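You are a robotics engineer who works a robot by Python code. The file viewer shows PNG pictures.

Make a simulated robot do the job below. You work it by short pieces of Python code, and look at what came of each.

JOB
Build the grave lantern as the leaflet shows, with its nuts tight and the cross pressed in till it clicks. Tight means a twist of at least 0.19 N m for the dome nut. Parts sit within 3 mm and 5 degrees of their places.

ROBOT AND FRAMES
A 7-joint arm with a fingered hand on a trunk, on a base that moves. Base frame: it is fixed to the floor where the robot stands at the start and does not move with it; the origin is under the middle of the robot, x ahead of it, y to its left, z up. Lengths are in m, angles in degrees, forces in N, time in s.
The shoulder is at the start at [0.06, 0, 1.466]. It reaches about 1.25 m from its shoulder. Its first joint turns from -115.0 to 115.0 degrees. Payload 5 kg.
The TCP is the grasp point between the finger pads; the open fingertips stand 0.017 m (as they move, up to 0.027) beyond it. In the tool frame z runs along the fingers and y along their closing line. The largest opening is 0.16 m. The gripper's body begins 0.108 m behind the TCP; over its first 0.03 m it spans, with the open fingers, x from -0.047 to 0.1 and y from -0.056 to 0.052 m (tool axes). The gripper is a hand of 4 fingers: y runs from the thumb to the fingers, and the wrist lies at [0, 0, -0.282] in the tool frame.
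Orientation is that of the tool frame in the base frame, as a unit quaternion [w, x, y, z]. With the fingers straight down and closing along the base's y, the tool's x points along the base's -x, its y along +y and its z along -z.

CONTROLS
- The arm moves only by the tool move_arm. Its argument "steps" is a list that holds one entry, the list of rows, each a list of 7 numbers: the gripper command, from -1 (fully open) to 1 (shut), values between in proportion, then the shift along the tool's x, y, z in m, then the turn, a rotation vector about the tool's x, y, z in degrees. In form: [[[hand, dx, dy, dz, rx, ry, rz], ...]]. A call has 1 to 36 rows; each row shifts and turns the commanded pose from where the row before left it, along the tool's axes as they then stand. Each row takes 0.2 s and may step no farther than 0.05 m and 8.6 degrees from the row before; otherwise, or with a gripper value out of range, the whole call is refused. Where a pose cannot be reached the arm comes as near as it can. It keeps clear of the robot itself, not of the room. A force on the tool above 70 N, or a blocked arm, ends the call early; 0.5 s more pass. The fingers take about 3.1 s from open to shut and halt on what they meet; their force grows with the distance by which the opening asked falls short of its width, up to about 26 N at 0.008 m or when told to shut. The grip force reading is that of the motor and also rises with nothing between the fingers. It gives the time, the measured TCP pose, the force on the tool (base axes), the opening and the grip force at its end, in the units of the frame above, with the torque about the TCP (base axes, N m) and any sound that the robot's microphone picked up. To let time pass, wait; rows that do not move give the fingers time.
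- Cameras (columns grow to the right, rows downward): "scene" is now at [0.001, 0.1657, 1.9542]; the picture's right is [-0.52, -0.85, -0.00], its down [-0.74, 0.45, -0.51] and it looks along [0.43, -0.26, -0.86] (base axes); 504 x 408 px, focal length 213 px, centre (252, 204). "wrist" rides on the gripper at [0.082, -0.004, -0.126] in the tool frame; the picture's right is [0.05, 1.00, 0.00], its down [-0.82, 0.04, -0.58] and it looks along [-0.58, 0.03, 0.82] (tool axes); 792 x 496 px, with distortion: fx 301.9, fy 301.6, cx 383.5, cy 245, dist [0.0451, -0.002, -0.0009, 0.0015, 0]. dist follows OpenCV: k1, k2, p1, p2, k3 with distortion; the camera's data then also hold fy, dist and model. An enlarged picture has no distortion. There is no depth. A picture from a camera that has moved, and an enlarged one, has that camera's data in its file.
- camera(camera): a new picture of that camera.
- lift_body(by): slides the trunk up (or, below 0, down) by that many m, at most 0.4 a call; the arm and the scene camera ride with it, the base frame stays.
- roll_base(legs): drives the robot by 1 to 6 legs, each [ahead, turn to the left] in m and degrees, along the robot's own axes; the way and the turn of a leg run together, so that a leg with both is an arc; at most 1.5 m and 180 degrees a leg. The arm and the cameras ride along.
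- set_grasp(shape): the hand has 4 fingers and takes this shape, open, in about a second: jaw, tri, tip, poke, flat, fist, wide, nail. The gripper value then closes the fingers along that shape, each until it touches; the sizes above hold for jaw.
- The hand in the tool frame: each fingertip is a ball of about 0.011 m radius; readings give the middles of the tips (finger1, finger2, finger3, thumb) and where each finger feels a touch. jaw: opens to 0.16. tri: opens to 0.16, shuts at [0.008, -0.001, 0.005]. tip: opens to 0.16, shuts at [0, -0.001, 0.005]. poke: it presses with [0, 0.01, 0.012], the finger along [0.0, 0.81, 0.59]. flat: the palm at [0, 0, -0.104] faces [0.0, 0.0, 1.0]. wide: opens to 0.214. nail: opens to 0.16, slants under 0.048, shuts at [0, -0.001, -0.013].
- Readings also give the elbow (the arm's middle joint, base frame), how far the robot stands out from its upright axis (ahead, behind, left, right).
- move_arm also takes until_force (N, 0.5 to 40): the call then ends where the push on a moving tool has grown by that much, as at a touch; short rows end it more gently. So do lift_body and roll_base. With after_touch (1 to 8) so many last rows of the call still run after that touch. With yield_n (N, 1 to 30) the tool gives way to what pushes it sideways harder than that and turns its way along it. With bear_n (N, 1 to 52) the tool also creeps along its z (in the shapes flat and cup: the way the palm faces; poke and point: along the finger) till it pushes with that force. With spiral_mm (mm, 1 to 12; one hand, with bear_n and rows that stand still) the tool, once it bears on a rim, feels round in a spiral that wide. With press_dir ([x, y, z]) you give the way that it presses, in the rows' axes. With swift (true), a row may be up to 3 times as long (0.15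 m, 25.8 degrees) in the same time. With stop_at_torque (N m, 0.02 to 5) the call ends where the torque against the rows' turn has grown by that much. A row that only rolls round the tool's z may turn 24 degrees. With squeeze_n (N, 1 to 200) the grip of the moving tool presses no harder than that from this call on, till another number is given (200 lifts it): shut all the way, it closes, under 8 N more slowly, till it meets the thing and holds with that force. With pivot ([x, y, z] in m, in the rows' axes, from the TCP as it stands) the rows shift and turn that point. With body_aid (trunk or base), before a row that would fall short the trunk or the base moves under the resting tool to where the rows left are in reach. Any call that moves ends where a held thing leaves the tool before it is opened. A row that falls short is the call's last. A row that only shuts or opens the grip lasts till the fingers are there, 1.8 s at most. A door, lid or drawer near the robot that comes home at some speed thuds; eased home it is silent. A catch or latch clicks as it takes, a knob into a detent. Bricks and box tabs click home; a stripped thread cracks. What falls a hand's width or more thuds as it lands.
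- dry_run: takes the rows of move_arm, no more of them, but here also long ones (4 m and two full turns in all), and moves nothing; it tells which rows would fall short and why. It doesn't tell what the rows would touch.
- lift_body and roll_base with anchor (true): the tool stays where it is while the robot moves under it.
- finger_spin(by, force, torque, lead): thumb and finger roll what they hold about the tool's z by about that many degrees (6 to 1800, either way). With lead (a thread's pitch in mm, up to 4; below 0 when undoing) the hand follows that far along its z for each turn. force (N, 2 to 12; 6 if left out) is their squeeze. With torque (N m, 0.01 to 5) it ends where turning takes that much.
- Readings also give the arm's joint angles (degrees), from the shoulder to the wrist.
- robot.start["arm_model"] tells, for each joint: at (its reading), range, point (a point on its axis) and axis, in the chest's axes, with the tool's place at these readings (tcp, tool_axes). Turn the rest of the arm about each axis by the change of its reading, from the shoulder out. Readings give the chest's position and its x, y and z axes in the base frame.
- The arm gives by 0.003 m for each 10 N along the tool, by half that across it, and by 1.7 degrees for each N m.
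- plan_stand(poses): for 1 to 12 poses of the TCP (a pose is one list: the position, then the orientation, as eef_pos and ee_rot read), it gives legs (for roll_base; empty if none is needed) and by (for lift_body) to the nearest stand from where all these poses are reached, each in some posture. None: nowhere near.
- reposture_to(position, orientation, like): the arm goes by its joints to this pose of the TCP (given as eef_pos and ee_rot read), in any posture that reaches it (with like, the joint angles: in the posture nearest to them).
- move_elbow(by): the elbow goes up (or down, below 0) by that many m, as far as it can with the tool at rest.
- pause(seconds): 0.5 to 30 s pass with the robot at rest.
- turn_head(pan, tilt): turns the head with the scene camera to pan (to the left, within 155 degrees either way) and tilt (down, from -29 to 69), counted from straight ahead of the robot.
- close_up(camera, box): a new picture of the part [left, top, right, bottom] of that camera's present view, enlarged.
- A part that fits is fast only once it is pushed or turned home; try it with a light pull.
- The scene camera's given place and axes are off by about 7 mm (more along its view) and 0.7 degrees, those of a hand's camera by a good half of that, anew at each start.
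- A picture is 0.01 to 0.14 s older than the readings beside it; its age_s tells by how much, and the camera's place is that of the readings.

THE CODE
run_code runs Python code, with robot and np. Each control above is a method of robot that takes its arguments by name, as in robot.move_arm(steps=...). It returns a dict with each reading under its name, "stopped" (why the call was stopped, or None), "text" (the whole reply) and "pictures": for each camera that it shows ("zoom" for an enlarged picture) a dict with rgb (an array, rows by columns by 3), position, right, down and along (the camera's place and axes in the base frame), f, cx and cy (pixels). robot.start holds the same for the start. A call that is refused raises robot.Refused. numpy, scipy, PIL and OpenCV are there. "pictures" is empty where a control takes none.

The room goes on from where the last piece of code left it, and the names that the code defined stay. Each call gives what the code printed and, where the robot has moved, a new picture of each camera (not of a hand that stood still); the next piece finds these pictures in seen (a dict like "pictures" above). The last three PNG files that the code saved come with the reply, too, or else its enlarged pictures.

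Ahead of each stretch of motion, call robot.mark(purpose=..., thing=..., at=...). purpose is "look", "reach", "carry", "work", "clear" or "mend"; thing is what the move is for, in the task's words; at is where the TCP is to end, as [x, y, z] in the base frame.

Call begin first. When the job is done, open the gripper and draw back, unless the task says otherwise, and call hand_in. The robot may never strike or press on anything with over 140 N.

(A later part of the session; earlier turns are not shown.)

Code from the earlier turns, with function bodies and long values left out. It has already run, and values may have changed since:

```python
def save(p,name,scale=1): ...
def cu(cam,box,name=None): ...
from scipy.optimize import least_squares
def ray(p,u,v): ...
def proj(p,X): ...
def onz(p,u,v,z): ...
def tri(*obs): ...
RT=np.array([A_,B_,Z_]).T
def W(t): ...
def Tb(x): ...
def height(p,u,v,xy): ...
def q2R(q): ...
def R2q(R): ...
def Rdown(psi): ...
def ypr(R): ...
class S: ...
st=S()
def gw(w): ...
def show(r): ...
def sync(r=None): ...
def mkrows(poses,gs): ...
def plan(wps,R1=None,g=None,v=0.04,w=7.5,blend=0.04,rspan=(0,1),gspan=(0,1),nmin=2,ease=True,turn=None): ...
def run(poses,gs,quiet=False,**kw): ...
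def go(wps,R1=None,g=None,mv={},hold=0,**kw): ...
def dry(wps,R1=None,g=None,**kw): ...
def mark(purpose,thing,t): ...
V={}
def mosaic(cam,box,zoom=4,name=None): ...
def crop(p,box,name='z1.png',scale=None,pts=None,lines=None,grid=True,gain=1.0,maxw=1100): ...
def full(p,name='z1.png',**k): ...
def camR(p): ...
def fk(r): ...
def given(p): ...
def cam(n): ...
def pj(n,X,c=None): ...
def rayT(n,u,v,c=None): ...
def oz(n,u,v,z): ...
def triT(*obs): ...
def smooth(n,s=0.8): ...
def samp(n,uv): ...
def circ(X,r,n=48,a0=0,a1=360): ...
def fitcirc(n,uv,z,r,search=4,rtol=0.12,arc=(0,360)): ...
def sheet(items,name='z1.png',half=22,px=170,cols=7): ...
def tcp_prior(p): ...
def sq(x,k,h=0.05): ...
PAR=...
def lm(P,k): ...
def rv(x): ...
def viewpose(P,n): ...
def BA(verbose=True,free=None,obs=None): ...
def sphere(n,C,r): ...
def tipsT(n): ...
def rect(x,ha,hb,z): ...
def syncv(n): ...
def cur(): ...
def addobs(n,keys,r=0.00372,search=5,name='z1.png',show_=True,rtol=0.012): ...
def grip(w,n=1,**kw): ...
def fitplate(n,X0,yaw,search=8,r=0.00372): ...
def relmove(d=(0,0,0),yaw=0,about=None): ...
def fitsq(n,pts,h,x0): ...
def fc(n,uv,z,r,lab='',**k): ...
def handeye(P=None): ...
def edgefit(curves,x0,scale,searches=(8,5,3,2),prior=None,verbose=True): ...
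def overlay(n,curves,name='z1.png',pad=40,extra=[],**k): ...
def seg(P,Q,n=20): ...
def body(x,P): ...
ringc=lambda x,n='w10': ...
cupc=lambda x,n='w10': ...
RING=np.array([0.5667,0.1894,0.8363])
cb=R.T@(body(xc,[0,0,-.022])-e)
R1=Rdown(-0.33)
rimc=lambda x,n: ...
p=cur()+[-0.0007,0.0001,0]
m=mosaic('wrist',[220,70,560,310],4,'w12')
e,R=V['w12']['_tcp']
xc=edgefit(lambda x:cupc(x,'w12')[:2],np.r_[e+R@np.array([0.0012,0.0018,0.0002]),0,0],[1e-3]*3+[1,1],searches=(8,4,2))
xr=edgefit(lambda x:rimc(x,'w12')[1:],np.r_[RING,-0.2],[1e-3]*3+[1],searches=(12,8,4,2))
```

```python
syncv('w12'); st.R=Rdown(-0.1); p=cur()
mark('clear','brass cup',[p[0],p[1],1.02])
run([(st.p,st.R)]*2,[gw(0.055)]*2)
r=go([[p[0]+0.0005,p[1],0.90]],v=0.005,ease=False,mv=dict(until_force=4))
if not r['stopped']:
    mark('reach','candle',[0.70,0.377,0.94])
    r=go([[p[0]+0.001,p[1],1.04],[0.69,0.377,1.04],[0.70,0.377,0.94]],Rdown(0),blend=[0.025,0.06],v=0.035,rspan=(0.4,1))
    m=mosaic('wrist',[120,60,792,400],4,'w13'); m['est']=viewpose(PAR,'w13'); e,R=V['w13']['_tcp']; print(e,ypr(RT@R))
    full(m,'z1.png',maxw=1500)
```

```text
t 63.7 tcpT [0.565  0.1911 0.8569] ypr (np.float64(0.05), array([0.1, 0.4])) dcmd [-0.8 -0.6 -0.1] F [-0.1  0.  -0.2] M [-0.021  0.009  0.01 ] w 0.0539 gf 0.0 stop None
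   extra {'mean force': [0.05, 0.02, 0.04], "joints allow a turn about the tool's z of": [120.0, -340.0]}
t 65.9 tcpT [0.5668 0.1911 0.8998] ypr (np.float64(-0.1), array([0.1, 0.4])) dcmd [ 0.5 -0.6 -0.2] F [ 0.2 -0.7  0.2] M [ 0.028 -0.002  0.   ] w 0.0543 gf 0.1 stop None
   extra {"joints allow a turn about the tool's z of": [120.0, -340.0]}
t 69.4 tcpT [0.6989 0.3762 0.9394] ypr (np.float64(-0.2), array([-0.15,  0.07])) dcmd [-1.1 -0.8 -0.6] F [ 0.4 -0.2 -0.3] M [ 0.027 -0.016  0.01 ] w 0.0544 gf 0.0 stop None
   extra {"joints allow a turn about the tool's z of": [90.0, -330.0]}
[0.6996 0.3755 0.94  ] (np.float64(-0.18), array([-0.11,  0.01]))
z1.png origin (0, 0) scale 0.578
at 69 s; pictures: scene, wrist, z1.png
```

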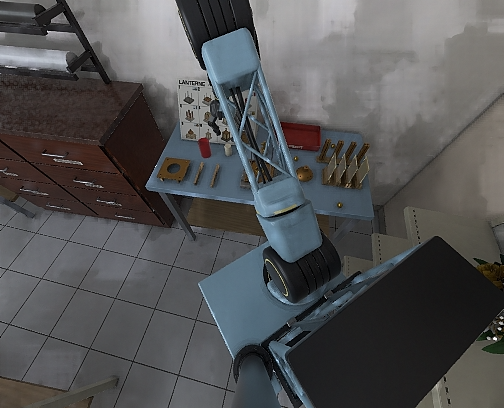

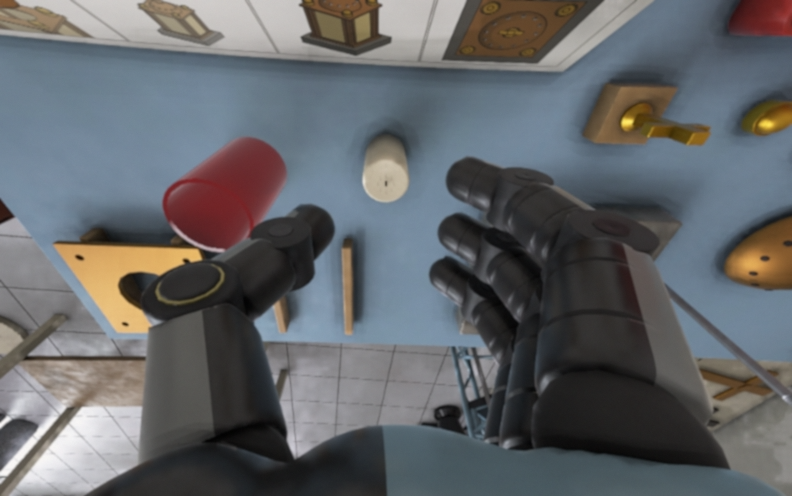

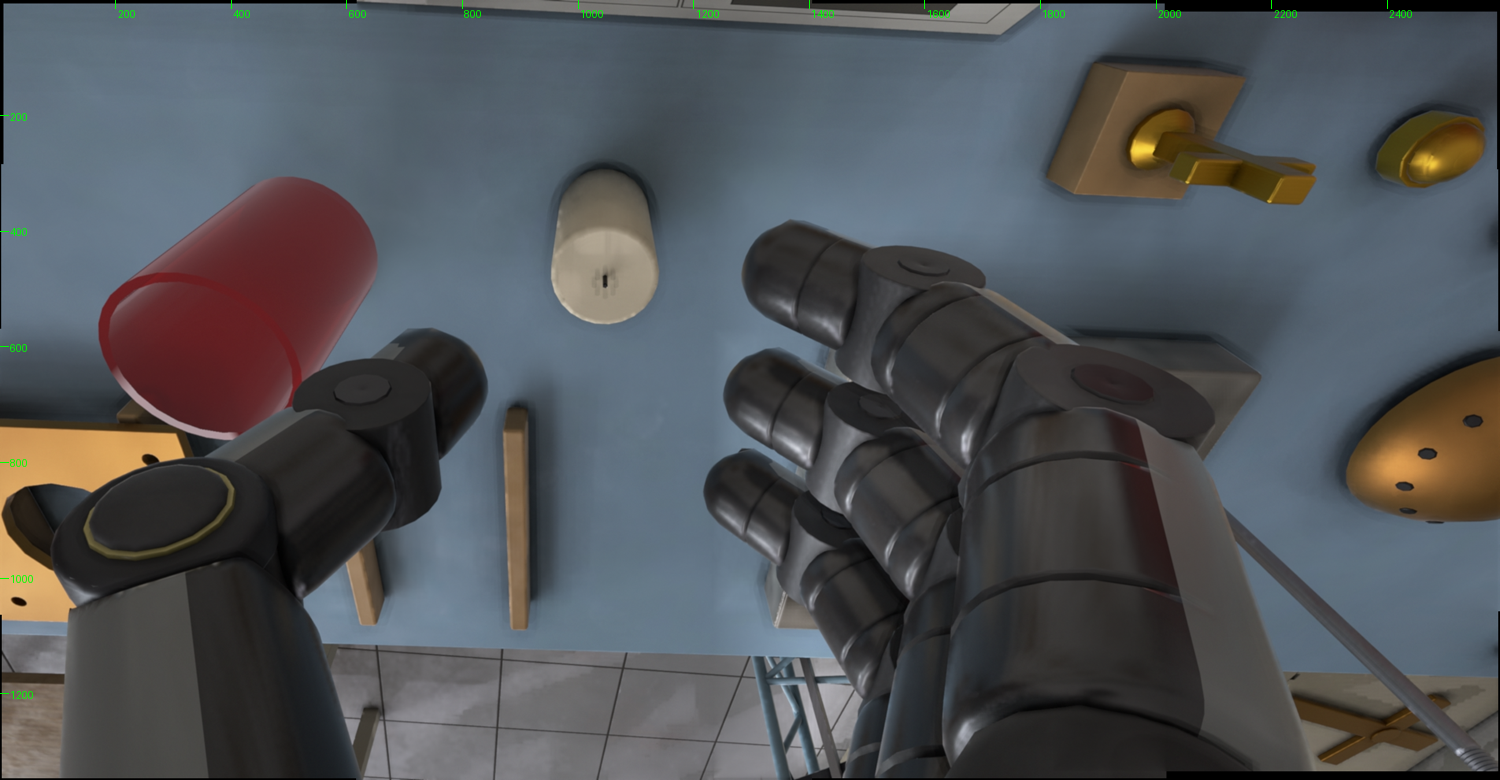

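```python
def cyl(n,c,z0,z1,r,top=True,bottom=True,sides=True,inner=None,toparc=(0,360)):
    o,_=cam(n); az=np.degrees(np.arctan2(o[1]-c[1],o[0]-c[0])); D=np.hypot(o[0]-c[0],o[1]-c[1]); h=np.degrees(np.arccos(min(1,r/D)))
    out=[]
    if top: out.append((n,circ([c[0],c[1],z1],r,48,*toparc)))
    if inner: out.append((n,circ([c[0],c[1],z1],inner,48,*toparc)))
    if bottom: out.append((n,circ([c[0],c[1],z0],r,24,az-h,az+h)))
    if sides:
        for sg in (-1,1):
            q=np.array(c[:2])+r*np.array([np.cos(np.radians(az+sg*h)),np.sin(np.radians(az+sg*h))]); out.append((n,seg([*q,z0],[*q,z1],14)))
    return out
s=0.578
print(triT(('w13',605/s,276/s),('s2',507/1.0185,434/1.0185)), triT(('w13',200/s,355/s),('s2',357/1.0185,408/1.0185)))
X,_=triT(('w13',605/s,276/s),('s2',507/1.0185,434/1.0185))
candc=lambda x:sum([cyl(n,x[:2],0.7998,x[2],x[3]) for n in ('w13','s2','sB')],[])
xk=edgefit(candc,[*X,0.017],[1e-3]*4,searches=(8,5,3,2))
X,_=triT(('w13',200/s,355/s),('s2',357/1.0185,408/1.0185))
glc=lambda x:sum([cyl(n,x[:2],0.7998,x[2],x[3],inner=x[4] if n=='w13' else None) for n in ('w13','s2','sB')],[])
xg=edgefit(glc,[*X,0.029,0.026],[1e-3]*5,searches=(10,6,3,2))
overlay('w13',candc(xk)+glc(xg)); overlay('s2',candc(xk)+glc(xg),'z2.png',pad=10,scale=3)
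```

```text
(array([0.6962, 0.3749, 0.8593]), [0.36, 0.36]) (array([0.678 , 0.4958, 0.8877]), [0.14, 0.14])
fit [0.6957 0.3753 0.859  0.0172] med res 0.33 sd [0.0001 0.     0.0002 0.    ]
fit [0.677  0.4959 0.8874 0.0286 0.0272] med res 0.22 sd [0.0001 0.0001 0.0001 0.0001 0.0001]
z1.png origin (128, 253) scale 1.0466
z2.png origin (307, 368) scale 3
at 69 s; pictures: z1.png, z2.png
```

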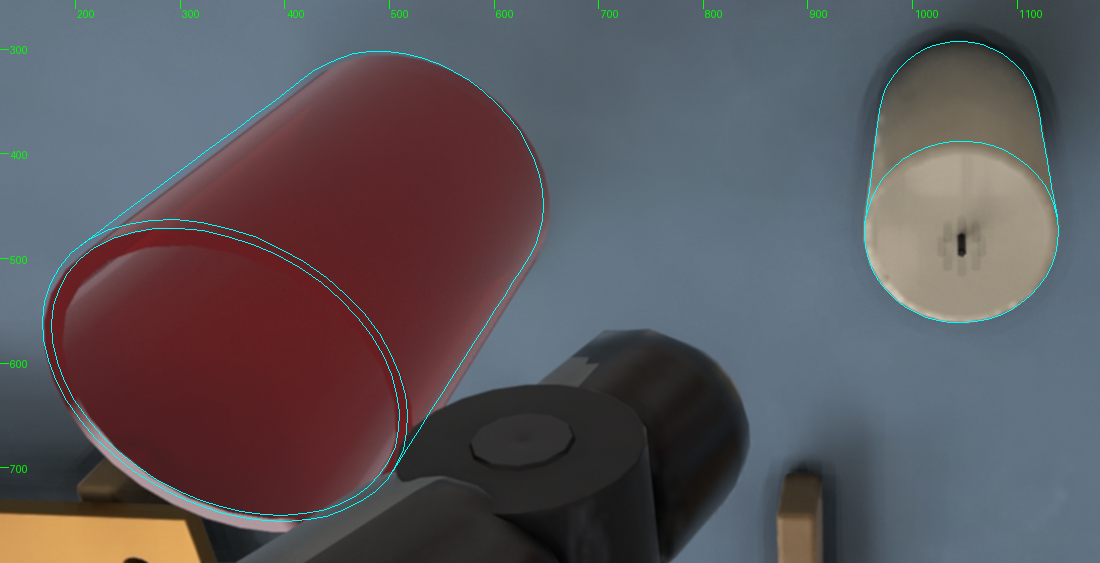

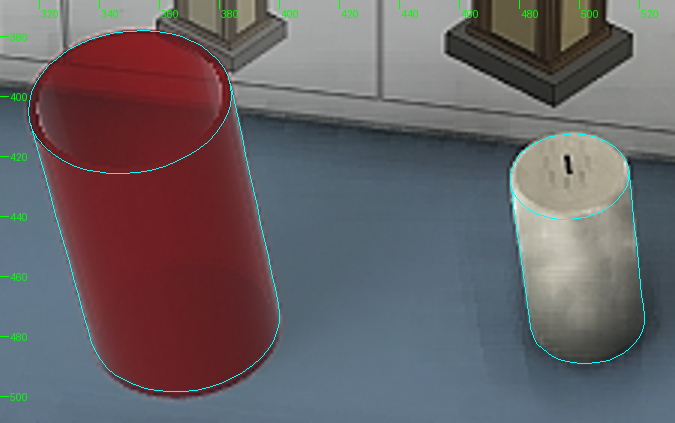

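```python
def toolpt(n,u,v,x):
    e,R=V[n]['_tcp']; o,d=rayT(n,u,v); o=R.T@(o-e); d=R.T@d; return o+d*(x-o[0])/d[0]
s=0.578
for lab,uv,x in [('thumb PIP',(159,510),0.016),('thumb PIP out',(52,545),0.014),('thumb DIP',(362,389),0.013),('thumb DIP out',(293,400),0.012),('f1 PIP',(1112,381),0.044),('f1 PIP out',(1214,415),0.043),('f1 DIP',(925,264),0.043),('f1 DIP out',(985,280),0.042)]:
    print(lab,toolpt('w13',uv[0]/s,uv[1]/s,x))
print(st.last['fingertips'])
```

```text
thumb PIP [ 0.016  -0.0668 -0.054 ]
thumb PIP out [ 0.014  -0.0793 -0.0597]
thumb DIP [ 0.013  -0.0485 -0.0155]
thumb DIP out [ 0.012  -0.0608 -0.0187]
f1 PIP [ 0.044   0.0612 -0.0541]
f1 PIP out [ 0.043   0.071  -0.0596]
f1 DIP [ 0.043   0.0525 -0.0149]
f1 DIP out [ 0.042   0.0619 -0.0184]
[[0.0302, 0.0383, 0.0057], [-0.0002, 0.038, 0.006], [-0.03, 0.0371, 0.0056], [-0.0001, -0.0403, 0.0034]]
at 69 s; pictures: none, as the robot has not moved
```

```python
syncv('w13')
tg=np.array([xk[0],xk[1]+0.0003,0.853])
mark('reach','candle',tg)
go([[tg[0],tg[1],0.90],tg],Rdown(-0.2),v=0.025)
r=run([(st.p,st.R)]*4,[gw(0.025)]*4,squeeze_n=12); print(r['fingertips'])
```

```text
t 71.2 tcpT [0.6957 0.3762 0.8523] ypr (np.float64(-0.1), array([-0.11, -0.04])) dcmd [-0.   0.6 -0.7] F [0.1 0.1 0.4] M [0.015 0.013 0.   ] w 0.0544 gf 0.1 stop None
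   extra {"joints allow a turn about the tool's z of": [100.0, -330.0]}
t 73.3 tcpT [0.6958 0.3763 0.8528] ypr (np.float64(-0.1), array([-0.11, -0.04])) dcmd [ 0.   0.7 -0.2] F [0.  0.3 1.6] M [-0.015 -0.013 -0.03 ] w 0.0258 gf 4.2 stop None
   extra {'mean force': [0.19, -0.01, 0.37], 'touch': [None, [-0.001, 0.0208, 0.0052], None, [-0.0003, -0.0138, 0.0032]], "joints allow a turn about the tool's z of": [100.0, -330.0]}
[[0.0301, 0.0195, 0.0051], [0.0001, 0.0286, 0.0063], [-0.0301, 0.0205, 0.0053], [-0.0004, -0.0239, 0.0041]]
at 73 s; pictures: scene, wrist
```

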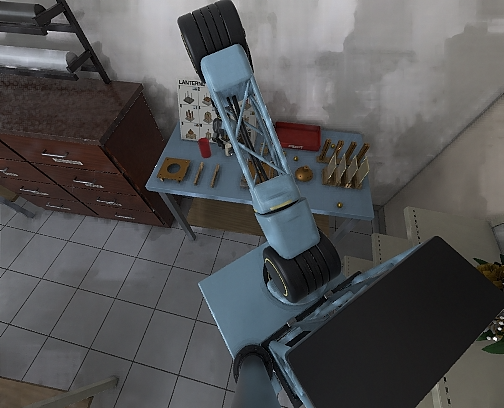

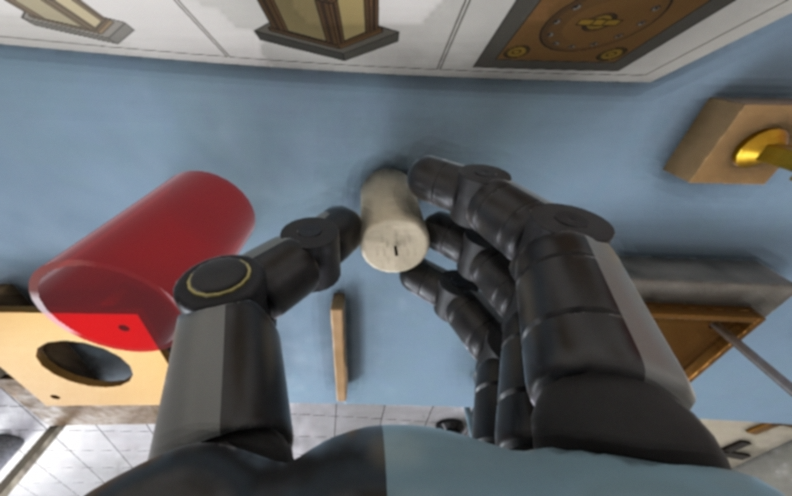

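```python
mark('carry','candle',[0.567,0.1925,1.02])
r=go([[0.6957,0.3756,1.06],[0.567,0.1925,1.06],[0.567,0.1925,1.015]],Rdown(-0.2),g=gw(0.021),gspan=(0,0.05),blend=[0.07,0.025])
m=mosaic('wrist',[240,40,540,310],4,'w14'); m['est']=viewpose(PAR,'w14')
it=addobs('w14',['rFL','rFR'],search=7,show_=False); BA(verbose=False); e,R=V['w14']['_tcp']; print(e,ypr(RT@R),PAR['v_w14'])
def tcyl(n,x,r,h,inner=None,sides=(0.05,1),bottom=True):
    # cylinder hanging from its top centre x[:3], tilted by x[3:5]
    o,_=cam(n); ol=rv([x[3],x[4],0]).T@(o-np.array(x[:3])); az=np.degrees(np.arctan2(ol[1],ol[0])); hh=np.degrees(np.arccos(r/np.hypot(*ol[:2])))
    out=[(n,body(x,circ([0,0,0],r)))]
    if inner: out.append((n,body(x,circ([0,0,0],inner))))
    if bottom: out.append((n,body(x,circ([0,0,-h],r,24,az-hh,az+hh))))
    if sides:
      for sg in (-1,1):
        q=r*np.array([np.cos(np.radians(az+sg*hh)),np.sin(np.radians(az+sg*hh))]); out.append((n,body(x,seg([*q,-h*sides[0]],[*q,-h*sides[1]],14))))
    return out
xk2=edgefit(lambda x:tcyl('w14',x,0.0172,0.0592),np.r_[e+R@np.array([-0.0005,0.0035,-0.006]),0,0],[1e-3]*3+[1,1],searches=(14,8,4,2))
cupc2=lambda x,n:[(n,circ(x[:3],.0215)),(n,circ(x[:3],.0181))]
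xc2=edgefit(lambda x:cupc2(x,'w14'),[.567,.1892,.854],[1e-3]*3,searches=(8,4,2))
print('top in tool',R.T@(xk2[:3]-e),'bottom',body(xk2,[0,0,-.0592]))
overlay('w14',tcyl('w14',xk2,0.0172,0.0592)+cupc2(xc2,'w14'),pad=80)
```

```text
t 76.7 tcpT [0.5659 0.1913 1.0141] ypr (np.float64(-0.2), array([-0.15,  0.07])) dcmd [-1.1 -1.2 -0.9] F [ 0.4 -0.3  0.1] M [ 0.031 -0.052  0.   ] w 0.0228 gf 8.7 stop None
   extra {'touch': [None, [-0.0009, 0.0213, 0.007], None, [0.0, -0.0142, 0.0053]], "joints allow a turn about the tool's z of": [120.0, -340.0]}
[0.5666 0.1916 1.0135] (np.float64(-0.11), array([-0.1 , -0.01])) [ 0.0475 -0.1614  0.1201  0.0139 -0.0014  0.0851]
fit [ 0.5654  0.1871  1.017   3.2029 -1.5501] med res 0.07 sd [0.0002 0.0001 0.0005 0.1193 0.3358]
fit [0.5665 0.1891 0.8556] med res 0.22 sd [0.0001 0.     0.0004]
top in tool [-0.0012  0.0044 -0.0035] bottom [0.567  0.1904 0.9579]
z1.png origin (404, 230) scale 1.1873
at 77 s; pictures: scene, wrist, z1.png
```

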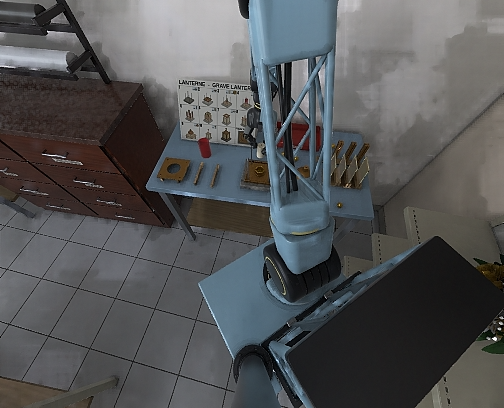

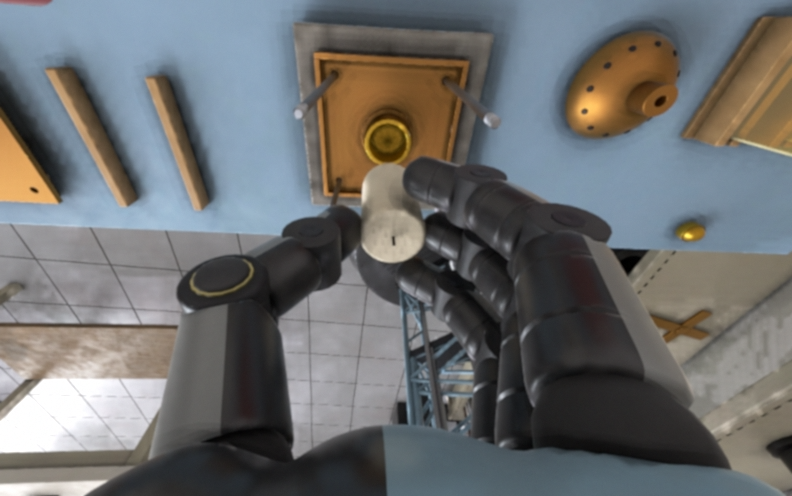

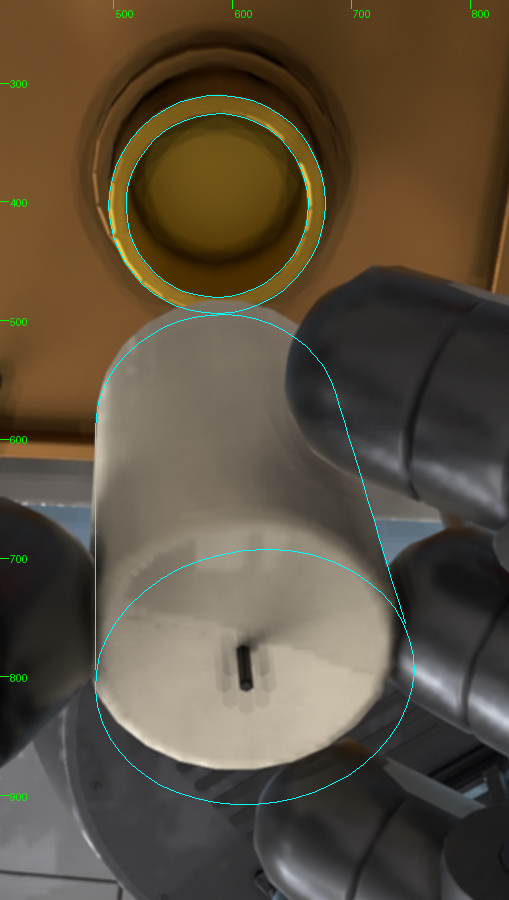

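```python
X0=oz('w14',610,773,e[2]-0.001); print(R.T@(X0-e))
cc=lambda x,n='w14':[c for i,c in enumerate(tcyl(n,x,0.0172,0.0592))]
xk2=edgefit(cc,np.r_[X0,1.5,-1],[1e-3]*3+[1,1],searches=(8,5,3,2))
print('top in tool',R.T@(xk2[:3]-e),'bottom',body(xk2,[0,0,-.0592]))
overlay('w14',cc(xk2),pad=40)
m=mosaic('scene',[230,120,314,188],6,'s8'); m['est']=viewpose(PAR,'s8'); overlay('s8',cc(xk2,'s8'),'z2.png',pad=50,scale=5)
```

```text
[0.001  0.0033 0.001 ]
fit [ 0.5666  0.1884  1.0116  1.8536 -0.2851] med res 0.34 sd [0.0002 0.0001 0.0002 0.1064 0.1161]
top in tool [-0.      0.0032  0.0019] bottom [0.5669 0.1903 0.9524]
z1.png origin (437, 443) scale 1.8947
z2.png origin (110, 86) scale 5
at 77 s; pictures: z1.png, z2.png
```

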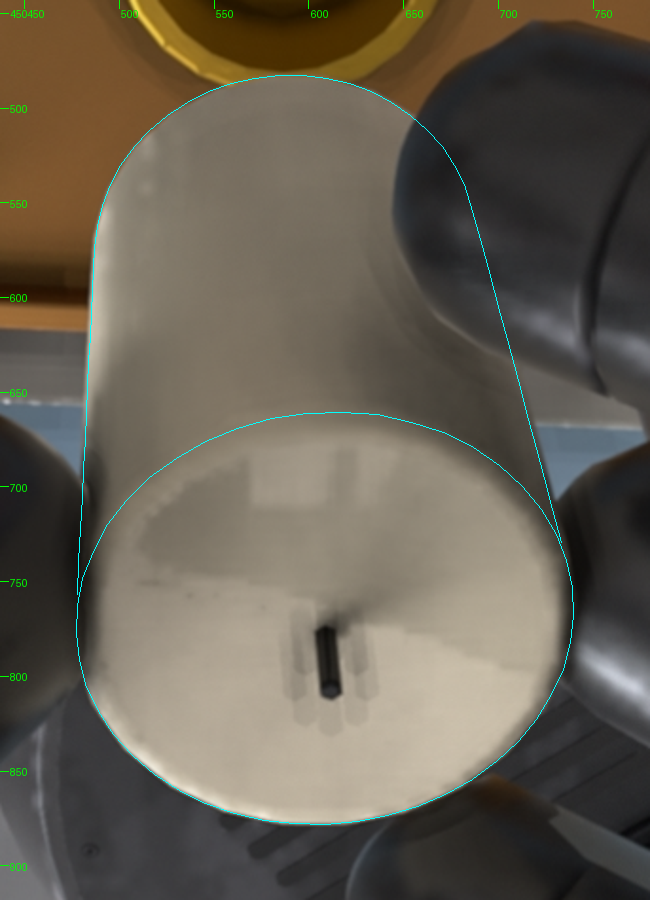

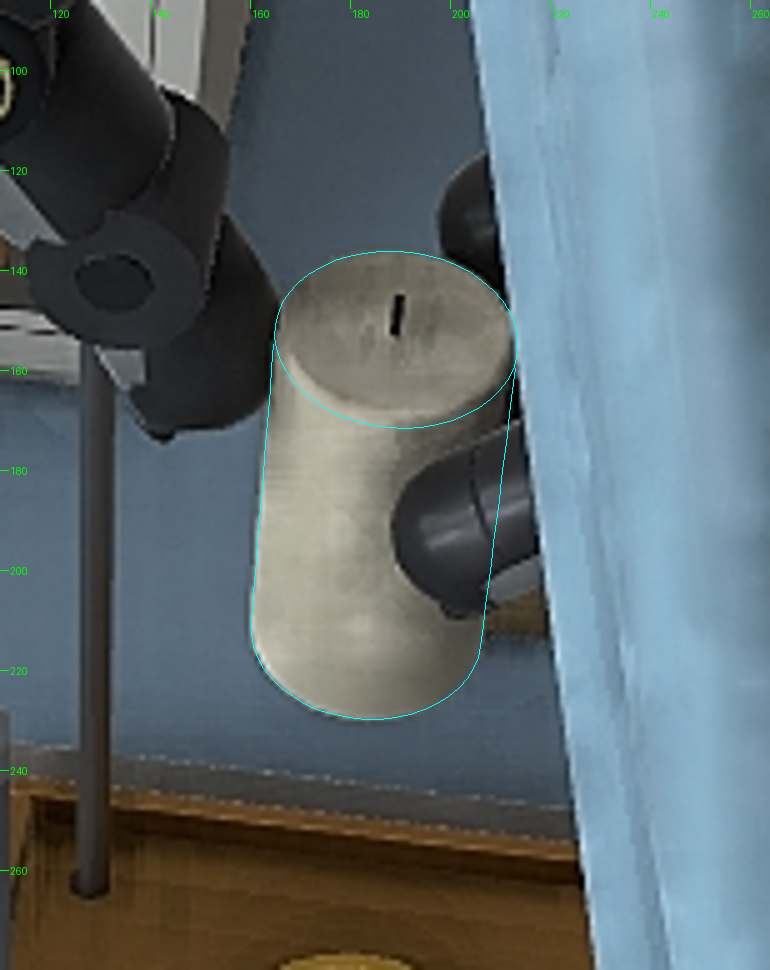

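```python
def place_pose(e,R,pt,Rfix,target):
    """rotate the hand by Rfix (table frame) and put the carried point pt on target"""
    R1=Rfix@R; return np.array(target)-R1@(R.T@(np.array(pt)-e)), RT@R1
syncv('w14')
bot=body(xk2,[0,0,-.0592])
p,R1=place_pose(e,R,bot,rv([xk2[3]*0.9,xk2[4]*0.5,0]).T,[0.5666,0.1891,0.8595]); print(p)
mark('carry','candle',p-[0,0,0.025])
r=go([p],R1,v=0.03)
m=mosaic('wrist',[260,110,520,300],4,'w15'); m['est']=viewpose(PAR,'w15'); e2,R2=V['w15']['_tcp']; print(e2,ypr(RT@R2))
X0=e2+R2@(R.T@(xk2[:3]-e))
xk3=edgefit(lambda x:cc(x,'w15'),np.r_[X0,0.2,-0.1],[1e-3]*3+[1,1],searches=(8,5,3,2))
print('top in tool',R2.T@(xk3[:3]-e2),'bottom',body(xk3,[0,0,-.0592]))
cupc3=lambda x,n:[(n,circ([x[0],x[1],0.8545],.0215,30,-80,80)),(n,circ([x[0],x[1],0.8545],.0181,30,-60,60))]
xc3=edgefit(lambda x:cupc3(x,'w15'),[.5666,.1891],[1e-3]*2,searches=(8,4,2))
overlay('w15',cc(xk3,'w15')+cupc3(xc3,'w15'),pad=40)
```

```text
[0.5665 0.1922 0.9205]
t 78.4 tcpT [0.5673 0.1933 0.9209] ypr (np.float64(-0.1), array([-0.17, -1.53])) dcmd [0.8 1.1 0.4] F [-0.2 -0.1 -1.2] M [-0.035  0.01   0.   ] w 0.0239 gf 8.9 stop None
   extra {'touch': [None, [-0.0005, 0.0198, 0.0072], None, [0.0003, -0.0136, 0.0041]], "joints allow a turn about the tool's z of": [120.0, -340.0]}
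[0.5674 0.193  0.9212] (np.float64(-0.12), array([-0.2 , -1.61]))
fit [ 0.5669  0.1901  0.9188 -0.0127 -0.5009] med res 0.27 sd [0.0001 0.0001 0.0002 0.0878 0.096 ]
top in tool [-0.0005  0.0028  0.0025] bottom [0.5674 0.1901 0.8596]
fit [0.5664 0.189 ] med res 0.21 sd [0.     0.0001]
z1.png origin (352, 140) scale 1.7787
at 78 s; pictures: scene, wrist, z1.png
```

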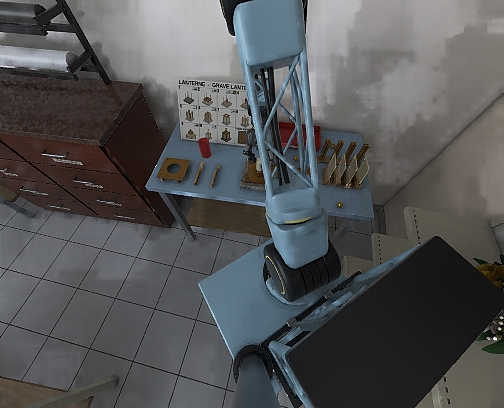

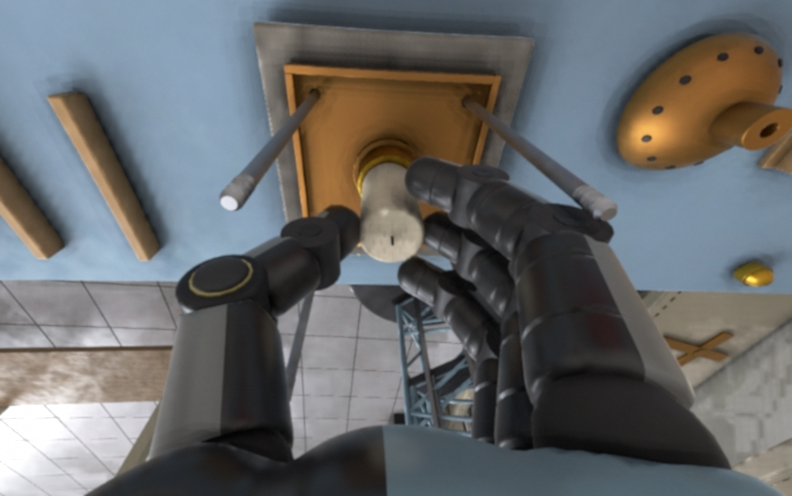

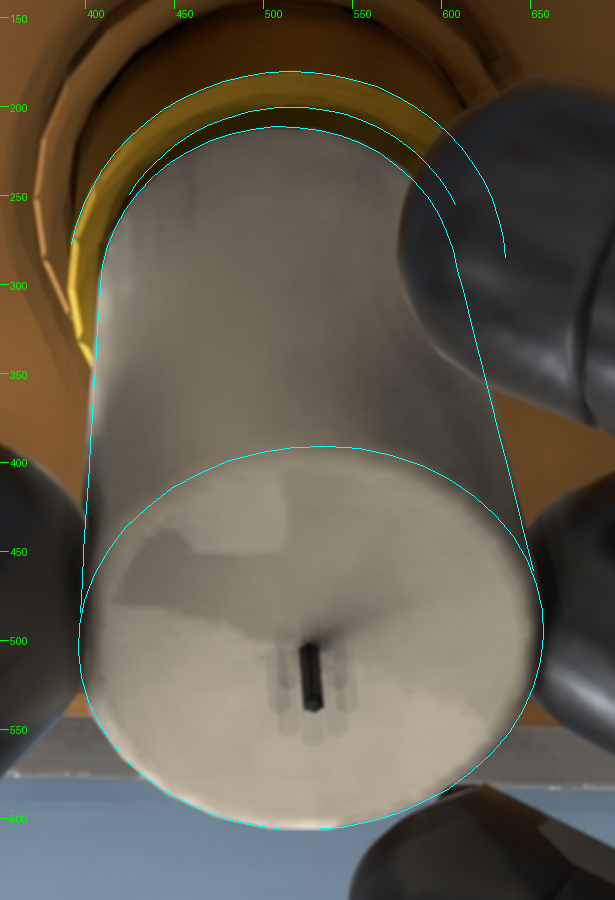

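```python
syncv('w15'); p=cur()+[-0.0009,-0.0011,0]
r=go([p+[0,0,-0.001],p+[0,0,-0.028]],v=0.002,ease=False,blend=0.0005,mv=dict(until_force=2.5))
m=mosaic('wrist',[260,110,520,300],4,'w16'); m['est']=viewpose(PAR,'w16'); e3,R3=V['w16']['_tcp']; print(e3,ypr(RT@R3))
X0=e3+R3@(R2.T@(xk3[:3]-e2))
xk4=edgefit(lambda x:[c for i,c in enumerate(cc(x,'w16')) if i!=1],np.r_[X0,0,0],[1e-3]*3+[1,1],searches=(8,5,3,2))
overlay('w16',cc(xk4,'w16')+cupc3(xc3,'w16'),pad=40)
```

```text
t 81.9 tcpT [0.5675 0.1935 0.8976] ypr (np.float64(0.01), array([-0.13, -1.64])) dcmd [0.9 1.7 4.4] F [-0.3 -0.7  0.7] M [-0.015 -0.013 -0.01 ] w 0.024 gf 10.0 stop stopped in row 15: the force on the tool changed by as much as was asked; the commanded pose now lies on the row's line, as far along as the tool got
   extra {'touch': [None, [0.0008, 0.0199, 0.0071], None, [-0.0001, -0.0148, 0.004]], "joints allow a turn about the tool's z of": [120.0, -340.0], 'stopped in row 15': "the force on the tool changed by as much as was asked; the commanded pose now lies on the row's line, as far along as the tool got"}
[0.5676 0.1934 0.8974] (np.float64(-0.05), array([-0.19, -1.67]))
fit [ 0.5657  0.1907  0.8942 -0.4706 -1.4388] med res 0.16 sd [0.0002 0.0001 0.0003 0.1639 0.3215]
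z1.png origin (349, 172) scale 1.8868
at 82 s; pictures: scene, wrist, z1.png
```

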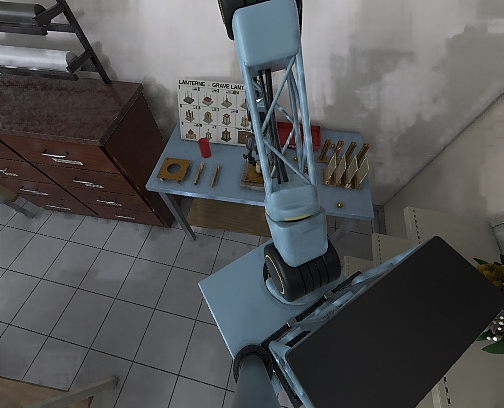

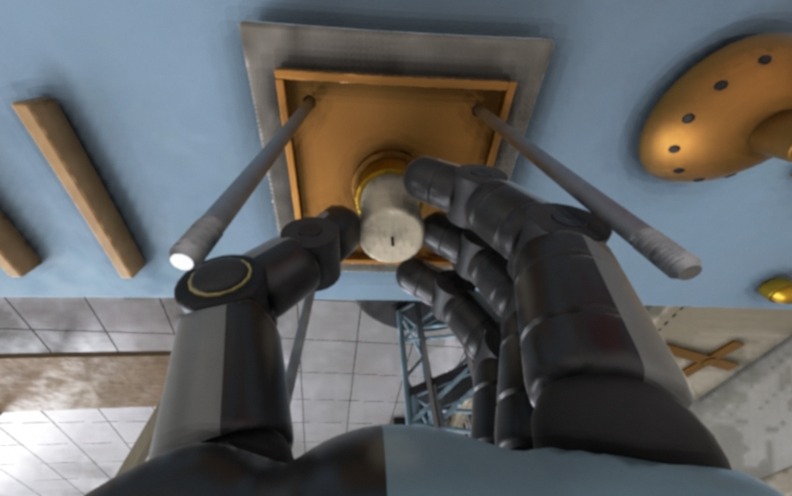

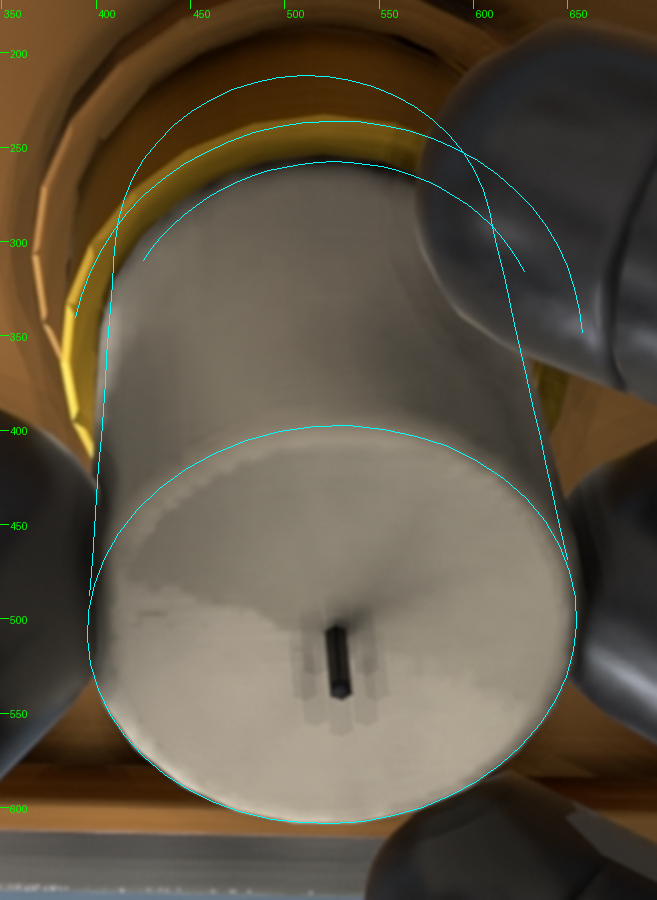

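```python
syncv('w16'); p=cur()
mark('clear','candle',[p[0],p[1],1.03])
run([(st.p,st.R)]*2,[gw(0.050)]*2)
mark('reach','red glass',[0.678,0.496,0.955])
r=go([[p[0]-0.0005,p[1],1.045],[0.67,0.496,1.045],[0.678,0.496,0.955]],Rdown(0),g=gw(0.084),blend=[0.03,0.06],v=0.035,rspan=(0.3,0.9),gspan=(0.35,0.8))
m=mosaic('wrist',[260,80,520,300],4,'w17'); m['est']=viewpose(PAR,'w17'); e,R=V['w17']['_tcp']; print(e,ypr(RT@R))
glc=lambda x:cyl('w17',x[:2],0.7998,x[2],x[3],inner=x[4])+cyl('s2',x[:2],0.7998,x[2],x[3])+cyl('w13',x[:2],0.7998,x[2],x[3])
xg=edgefit(glc,[0.677,0.496,0.890,0.029,0.026],[1e-3]*5,searches=(8,5,3,2))
overlay('w17',glc(xg))
```

```text
t 83.5 tcpT [0.5675 0.1935 0.8974] ypr (np.float64(0.01), array([-0.17, -1.53])) dcmd [-0.1  0.2 -0. ] F [ 0.5  0.2 -0.3] M [0.01  0.035 0.01 ] w 0.051 gf 0.0 stop None
   extra {'mean force': [-0.05, 0.09, 0.18], "joints allow a turn about the tool's z of": [120.0, -340.0]}
t 87.6 tcpT [0.6777 0.4926 0.955 ] ypr (np.float64(-0.2), array([ 0.19, -0.18])) dcmd [-0.3 -3.4  0. ] F [-0.4  0.2  0. ] M [-0.013  0.015 -0.01 ] w 0.0822 gf 0.1 stop None
   extra {"joints allow a turn about the tool's z of": [80.0, -330.0]}
[0.6774 0.4935 0.9553] (np.float64(-0.2), array([ 0.16, -0.08]))
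fit [0.6761 0.4958 0.8882 0.0289 0.0261] med res 0.27 sd [0.0001 0.     0.0002 0.     0.    ]
z1.png origin (283, 92) scale 1.7647
at 88 s; pictures: scene, wrist, z1.png
```

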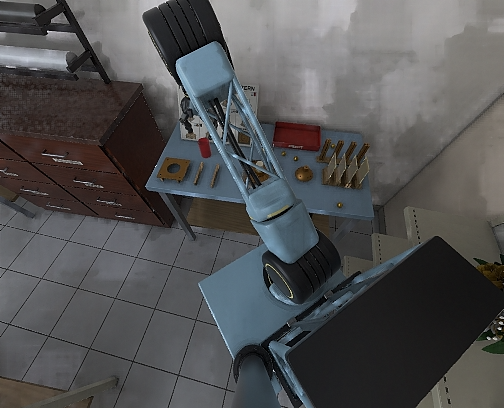

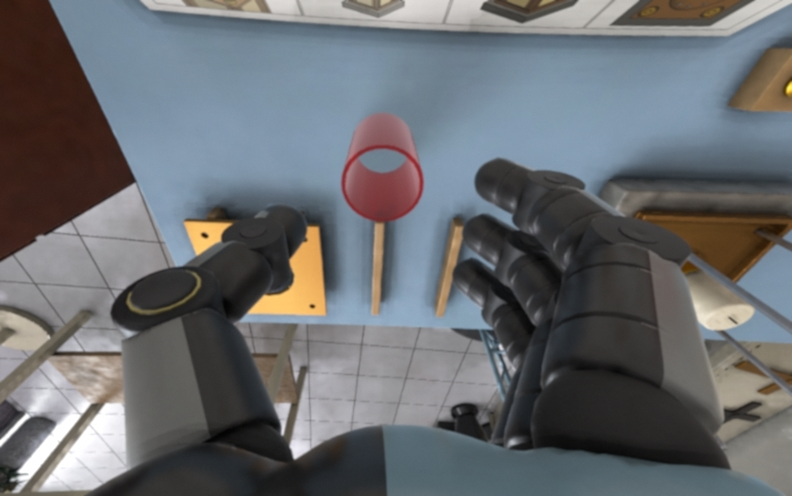

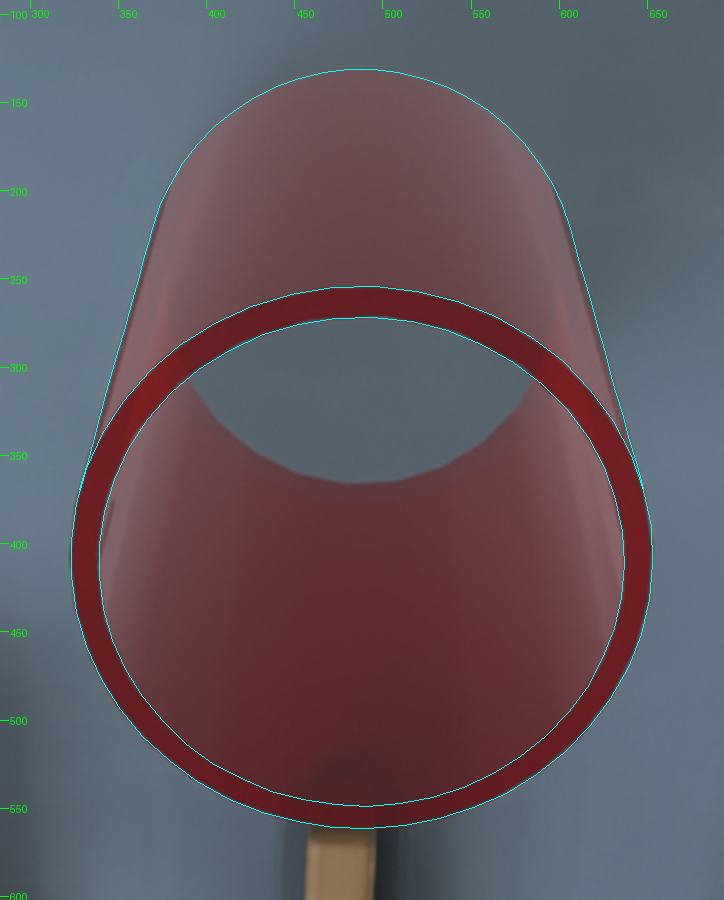

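```python
syncv('w17')
tg=np.array([xg[0],xg[1]+0.0015,0.877])
mark('reach','red glass',tg)
go([[tg[0],tg[1],0.925],tg],Rdown(-0.2),v=0.025)
r=run([(st.p,st.R)]*3,[1.0]*3,squeeze_n=12); print(r['fingertips'])
```

```text
t 89.2 tcpT [0.6749 0.4994 0.877 ] ypr (np.float64(-0.2), array([0.03, 0.25])) dcmd [-1.2  2.2  0. ] F [ 0.5  0.5 -0.1] M [-0.016 -0.027  0.02 ] w 0.0822 gf 0.1 stop None
   extra {"joints allow a turn about the tool's z of": [80.0, -340.0]}
t 91.6 tcpT [0.6751 0.4994 0.8774] ypr (np.float64(-0.2), array([0.03, 0.25])) dcmd [-1.   2.2  0.4] F [-0.7 -0.2  0.4] M [-0.064 -0.002  0.03 ] w 0.0489 gf 0.0 stop None
   extra {'mean force': [-0.27, -0.31, -0.01], 'touch': [[0.024, 0.0157, 0.0065], None, None, [-0.001, -0.0296, 0.0039]], "joints allow a turn about the tool's z of": [80.0, -340.0]}
[[0.0308, 0.0232, 0.0076], [-0.0004, 0.0386, 0.0066], [-0.0302, 0.0258, 0.0053], [0.0004, -0.0421, 0.0033]]
at 92 s; pictures: scene, wrist
```

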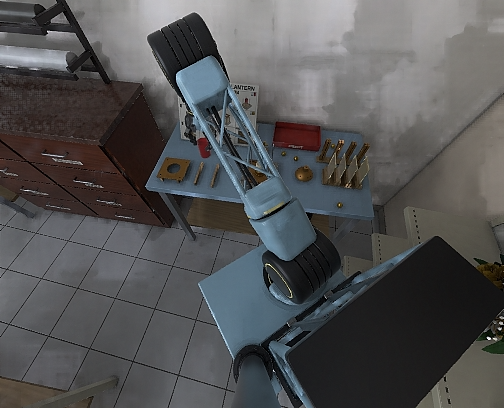

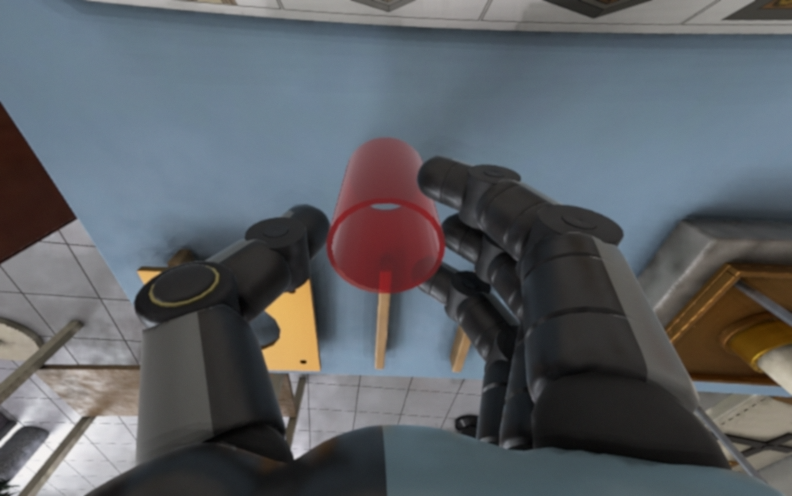

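```python
r=run([(st.p,st.R)]*5,[1.0]*5); print(r['fingertips'])
```

```text
t 92.8 tcpT [0.675  0.4996 0.8773] ypr (np.float64(-0.2), array([0.03, 0.25])) dcmd [-1.2  2.3  0.3] F [-0.4 -0.2 -0.7] M [-0.001 -0.014  0.02 ] w 0.044 gf 12.4 stop None
   extra {'mean force': [-0.2, -0.08, 0.0], 'touch': [[0.025, 0.0149, 0.0062], [-0.0014, 0.029, 0.0055], [-0.0242, 0.0165, 0.0063], [0.0007, -0.0318, 0.0044]], "joints allow a turn about the tool's z of": [80.0, -340.0]}
[[0.0308, 0.0217, 0.0061], [-0.0001, 0.037, 0.0052], [-0.0305, 0.0217, 0.0062], [0.0002, -0.0401, 0.0037]]
at 93 s; pictures: scene, wrist
```

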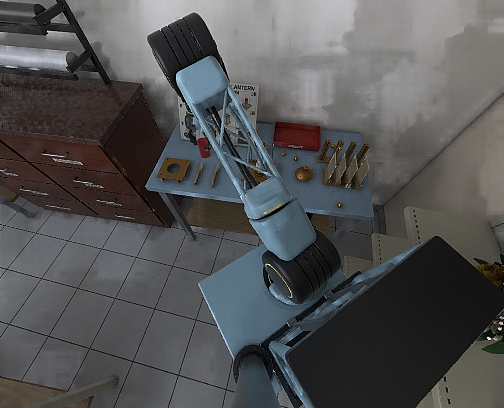

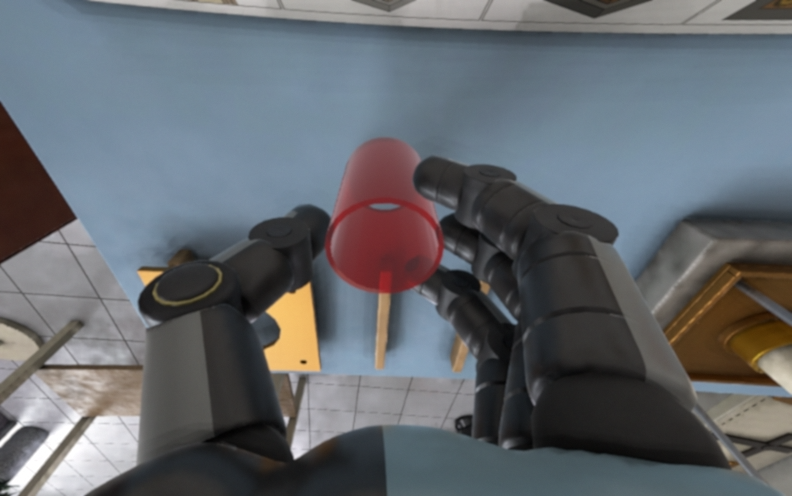

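```python
sync()
mark('carry','red glass',[0.567,0.188,1.01])
r=go([[0.675,0.499,1.085],[0.567,0.188,1.085],[0.567,0.188,1.012]],Rdown(-0.2),blend=[0.07,0.03])
m=mosaic('wrist',[240,40,540,320],4,'w18'); m['est']=viewpose(PAR,'w18')
it=addobs('w18',['rFL','rFR'],search=7,show_=False); BA(verbose=False); e,R=V['w18']['_tcp']; print(e,ypr(RT@R),PAR['v_w18'])
gc=lambda x,n:tcyl(n,x,0.0289,0.0887,inner=0.0261)
xg2=edgefit(lambda x:gc(x,'w18'),np.r_[e+R@np.array([0,-0.001,-0.0115]),0,0],[1e-3]*3+[1,1],searches=(14,8,4,2))
print('top in tool',R.T@(xg2[:3]-e),'bottom',body(xg2,[0,0,-.0887]))
overlay('w18',gc(xg2,'w18')+ringc(np.r_[RING,.0221,.0255],'w18'),pad=40)
```

```text
t 96.6 tcpT [0.5698 0.19   1.0105] ypr (np.float64(-0.2), array([-0.11, -0.04])) dcmd [ 2.8  2.  -1.5] F [ 0.5  0.5 -1.3] M [0.003 0.042 0.   ] w 0.0438 gf 12.3 stop None
   extra {'touch': [[0.0249, 0.0147, 0.0062], [-0.0023, 0.0291, 0.0061], [-0.0231, 0.0162, 0.0058], [0.001, -0.03, 0.0044]], "joints allow a turn about the tool's z of": [120.0, -340.0]}
[0.5709 0.1888 1.0114] (np.float64(-0.23), array([-0.09, -0.1 ])) [ 0.2094 -0.2637  0.3134 -0.0067 -0.0035 -0.0183]
fit [ 0.5709  0.1901  1.0221 -0.3881  0.1215] med res 0.24 sd [0.     0.     0.0001 0.0451 0.0368]
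top in tool [-0.     -0.0013 -0.0106] bottom [0.5707 0.1895 0.9334]
z1.png origin (297, 252) scale 1.1392
at 97 s; pictures: scene, wrist, z1.png
```

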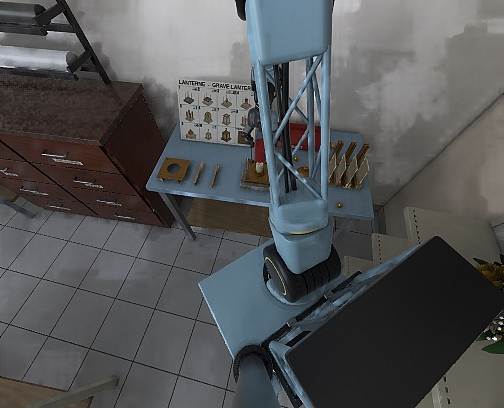

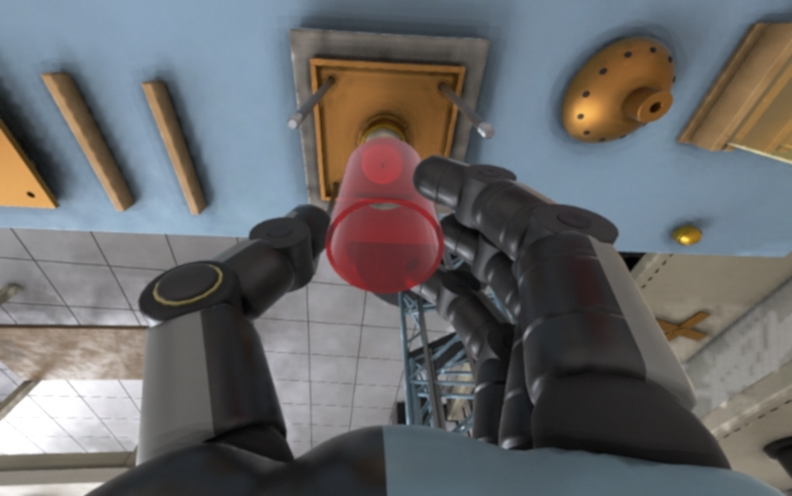

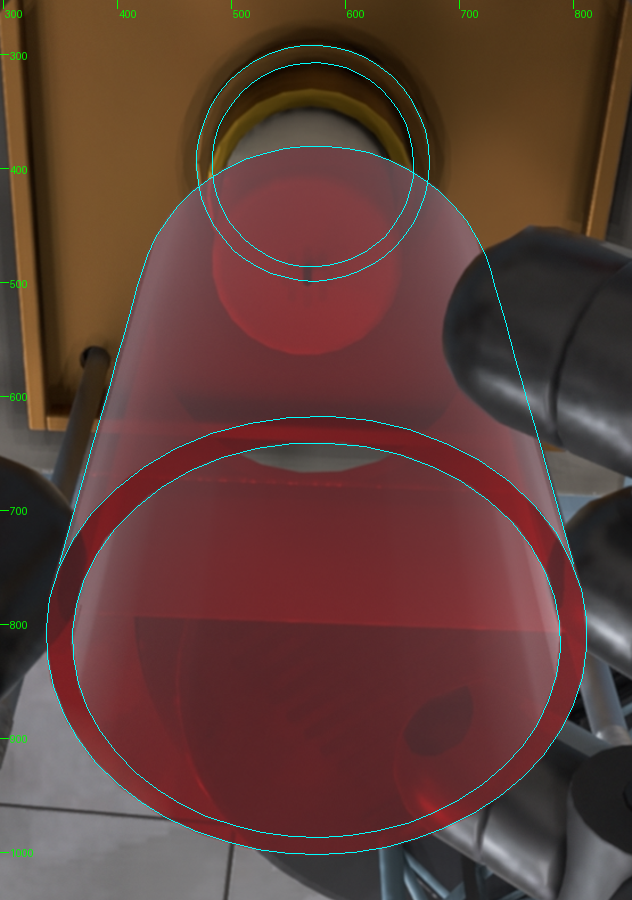

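```python
syncv('w18')
bot=body(xg2,[0,0,-.0887])
p,R1=place_pose(e,R,bot,np.eye(3),[0.5668,0.1892,0.8415]); print(p)
mark('carry','red glass',p-[0,0,0.01])
r=go([[p[0],p[1],1.0],p],R1,v=0.005,ease=False,blend=0.005,mv=dict(until_force=3))
m=mosaic('wrist',[230,30,550,320],4,'w19'); m['est']=viewpose(PAR,'w19'); e2,R2=V['w19']['_tcp']; print(e2,ypr(RT@R2))
xg3=edgefit(lambda x:gc(x,'w19'),np.r_[e2+R2@(R.T@(xg2[:3]-e)),xg2[3:]],[1e-3]*3+[1,1],searches=(6,3,2))
print('top in tool',R2.T@(xg3[:3]-e2),'bottom',body(xg3,[0,0,-.0887]))
rim2=lambda x,n:[(n,seg(*rect(x,.066,.066,x[2]+.001)[i:i+2])[a:b]) for i,a,b in [(0,1,19),(1,1,8),(3,11,19)]]+[(n,seg(*rect(x,.0615,.0615,x[2]+.001)[0:2])[2:18])]
xr=edgefit(lambda x:rim2(x,'w19')[:3],np.r_[RING,-0.2],[1e-3]*3+[1],searches=(10,6,3,2))
overlay('w19',gc(xg3,'w19')+rim2(xr,'w19')[:3]+ringc(np.r_[xr[:3],.0221,.0255],'w19')[1:],pad=30)
```

```text
[0.567  0.1885 0.9196]
t 100.8 tcpT [0.5662 0.1873 0.9203] ypr (np.float64(-0.2), array([-0.18, -0.19])) dcmd [-0.8 -1.2  0.7] F [ 0.5  0.2 -1.8] M [-0.015 -0.013 -0.01 ] w 0.0433 gf 12.8 stop None
   extra {'touch': [[0.0257, 0.0148, 0.0058], [-0.0019, 0.0289, 0.0058], [-0.0241, 0.0161, 0.0073], [0.0008, -0.0293, 0.0038]], "joints allow a turn about the tool's z of": [120.0, -340.0]}
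[0.5662 0.1869 0.9207] (np.float64(-0.21), array([-0.19, -0.2 ]))
fit [ 0.5661  0.188   0.9312 -0.3613 -0.248 ] med res 0.26 sd [0.0001 0.     0.0001 0.0448 0.0392]
top in tool [-0.0001 -0.0011 -0.0105] bottom [0.5664 0.1875 0.8425]
fit [ 0.5672  0.1885  0.8377 -0.1322] med res 0.25 sd [0.0001 0.0001 0.0002 0.1048]
z1.png origin (167, 102) scale 0.9317
at 101 s; pictures: scene, wrist, z1.png
```

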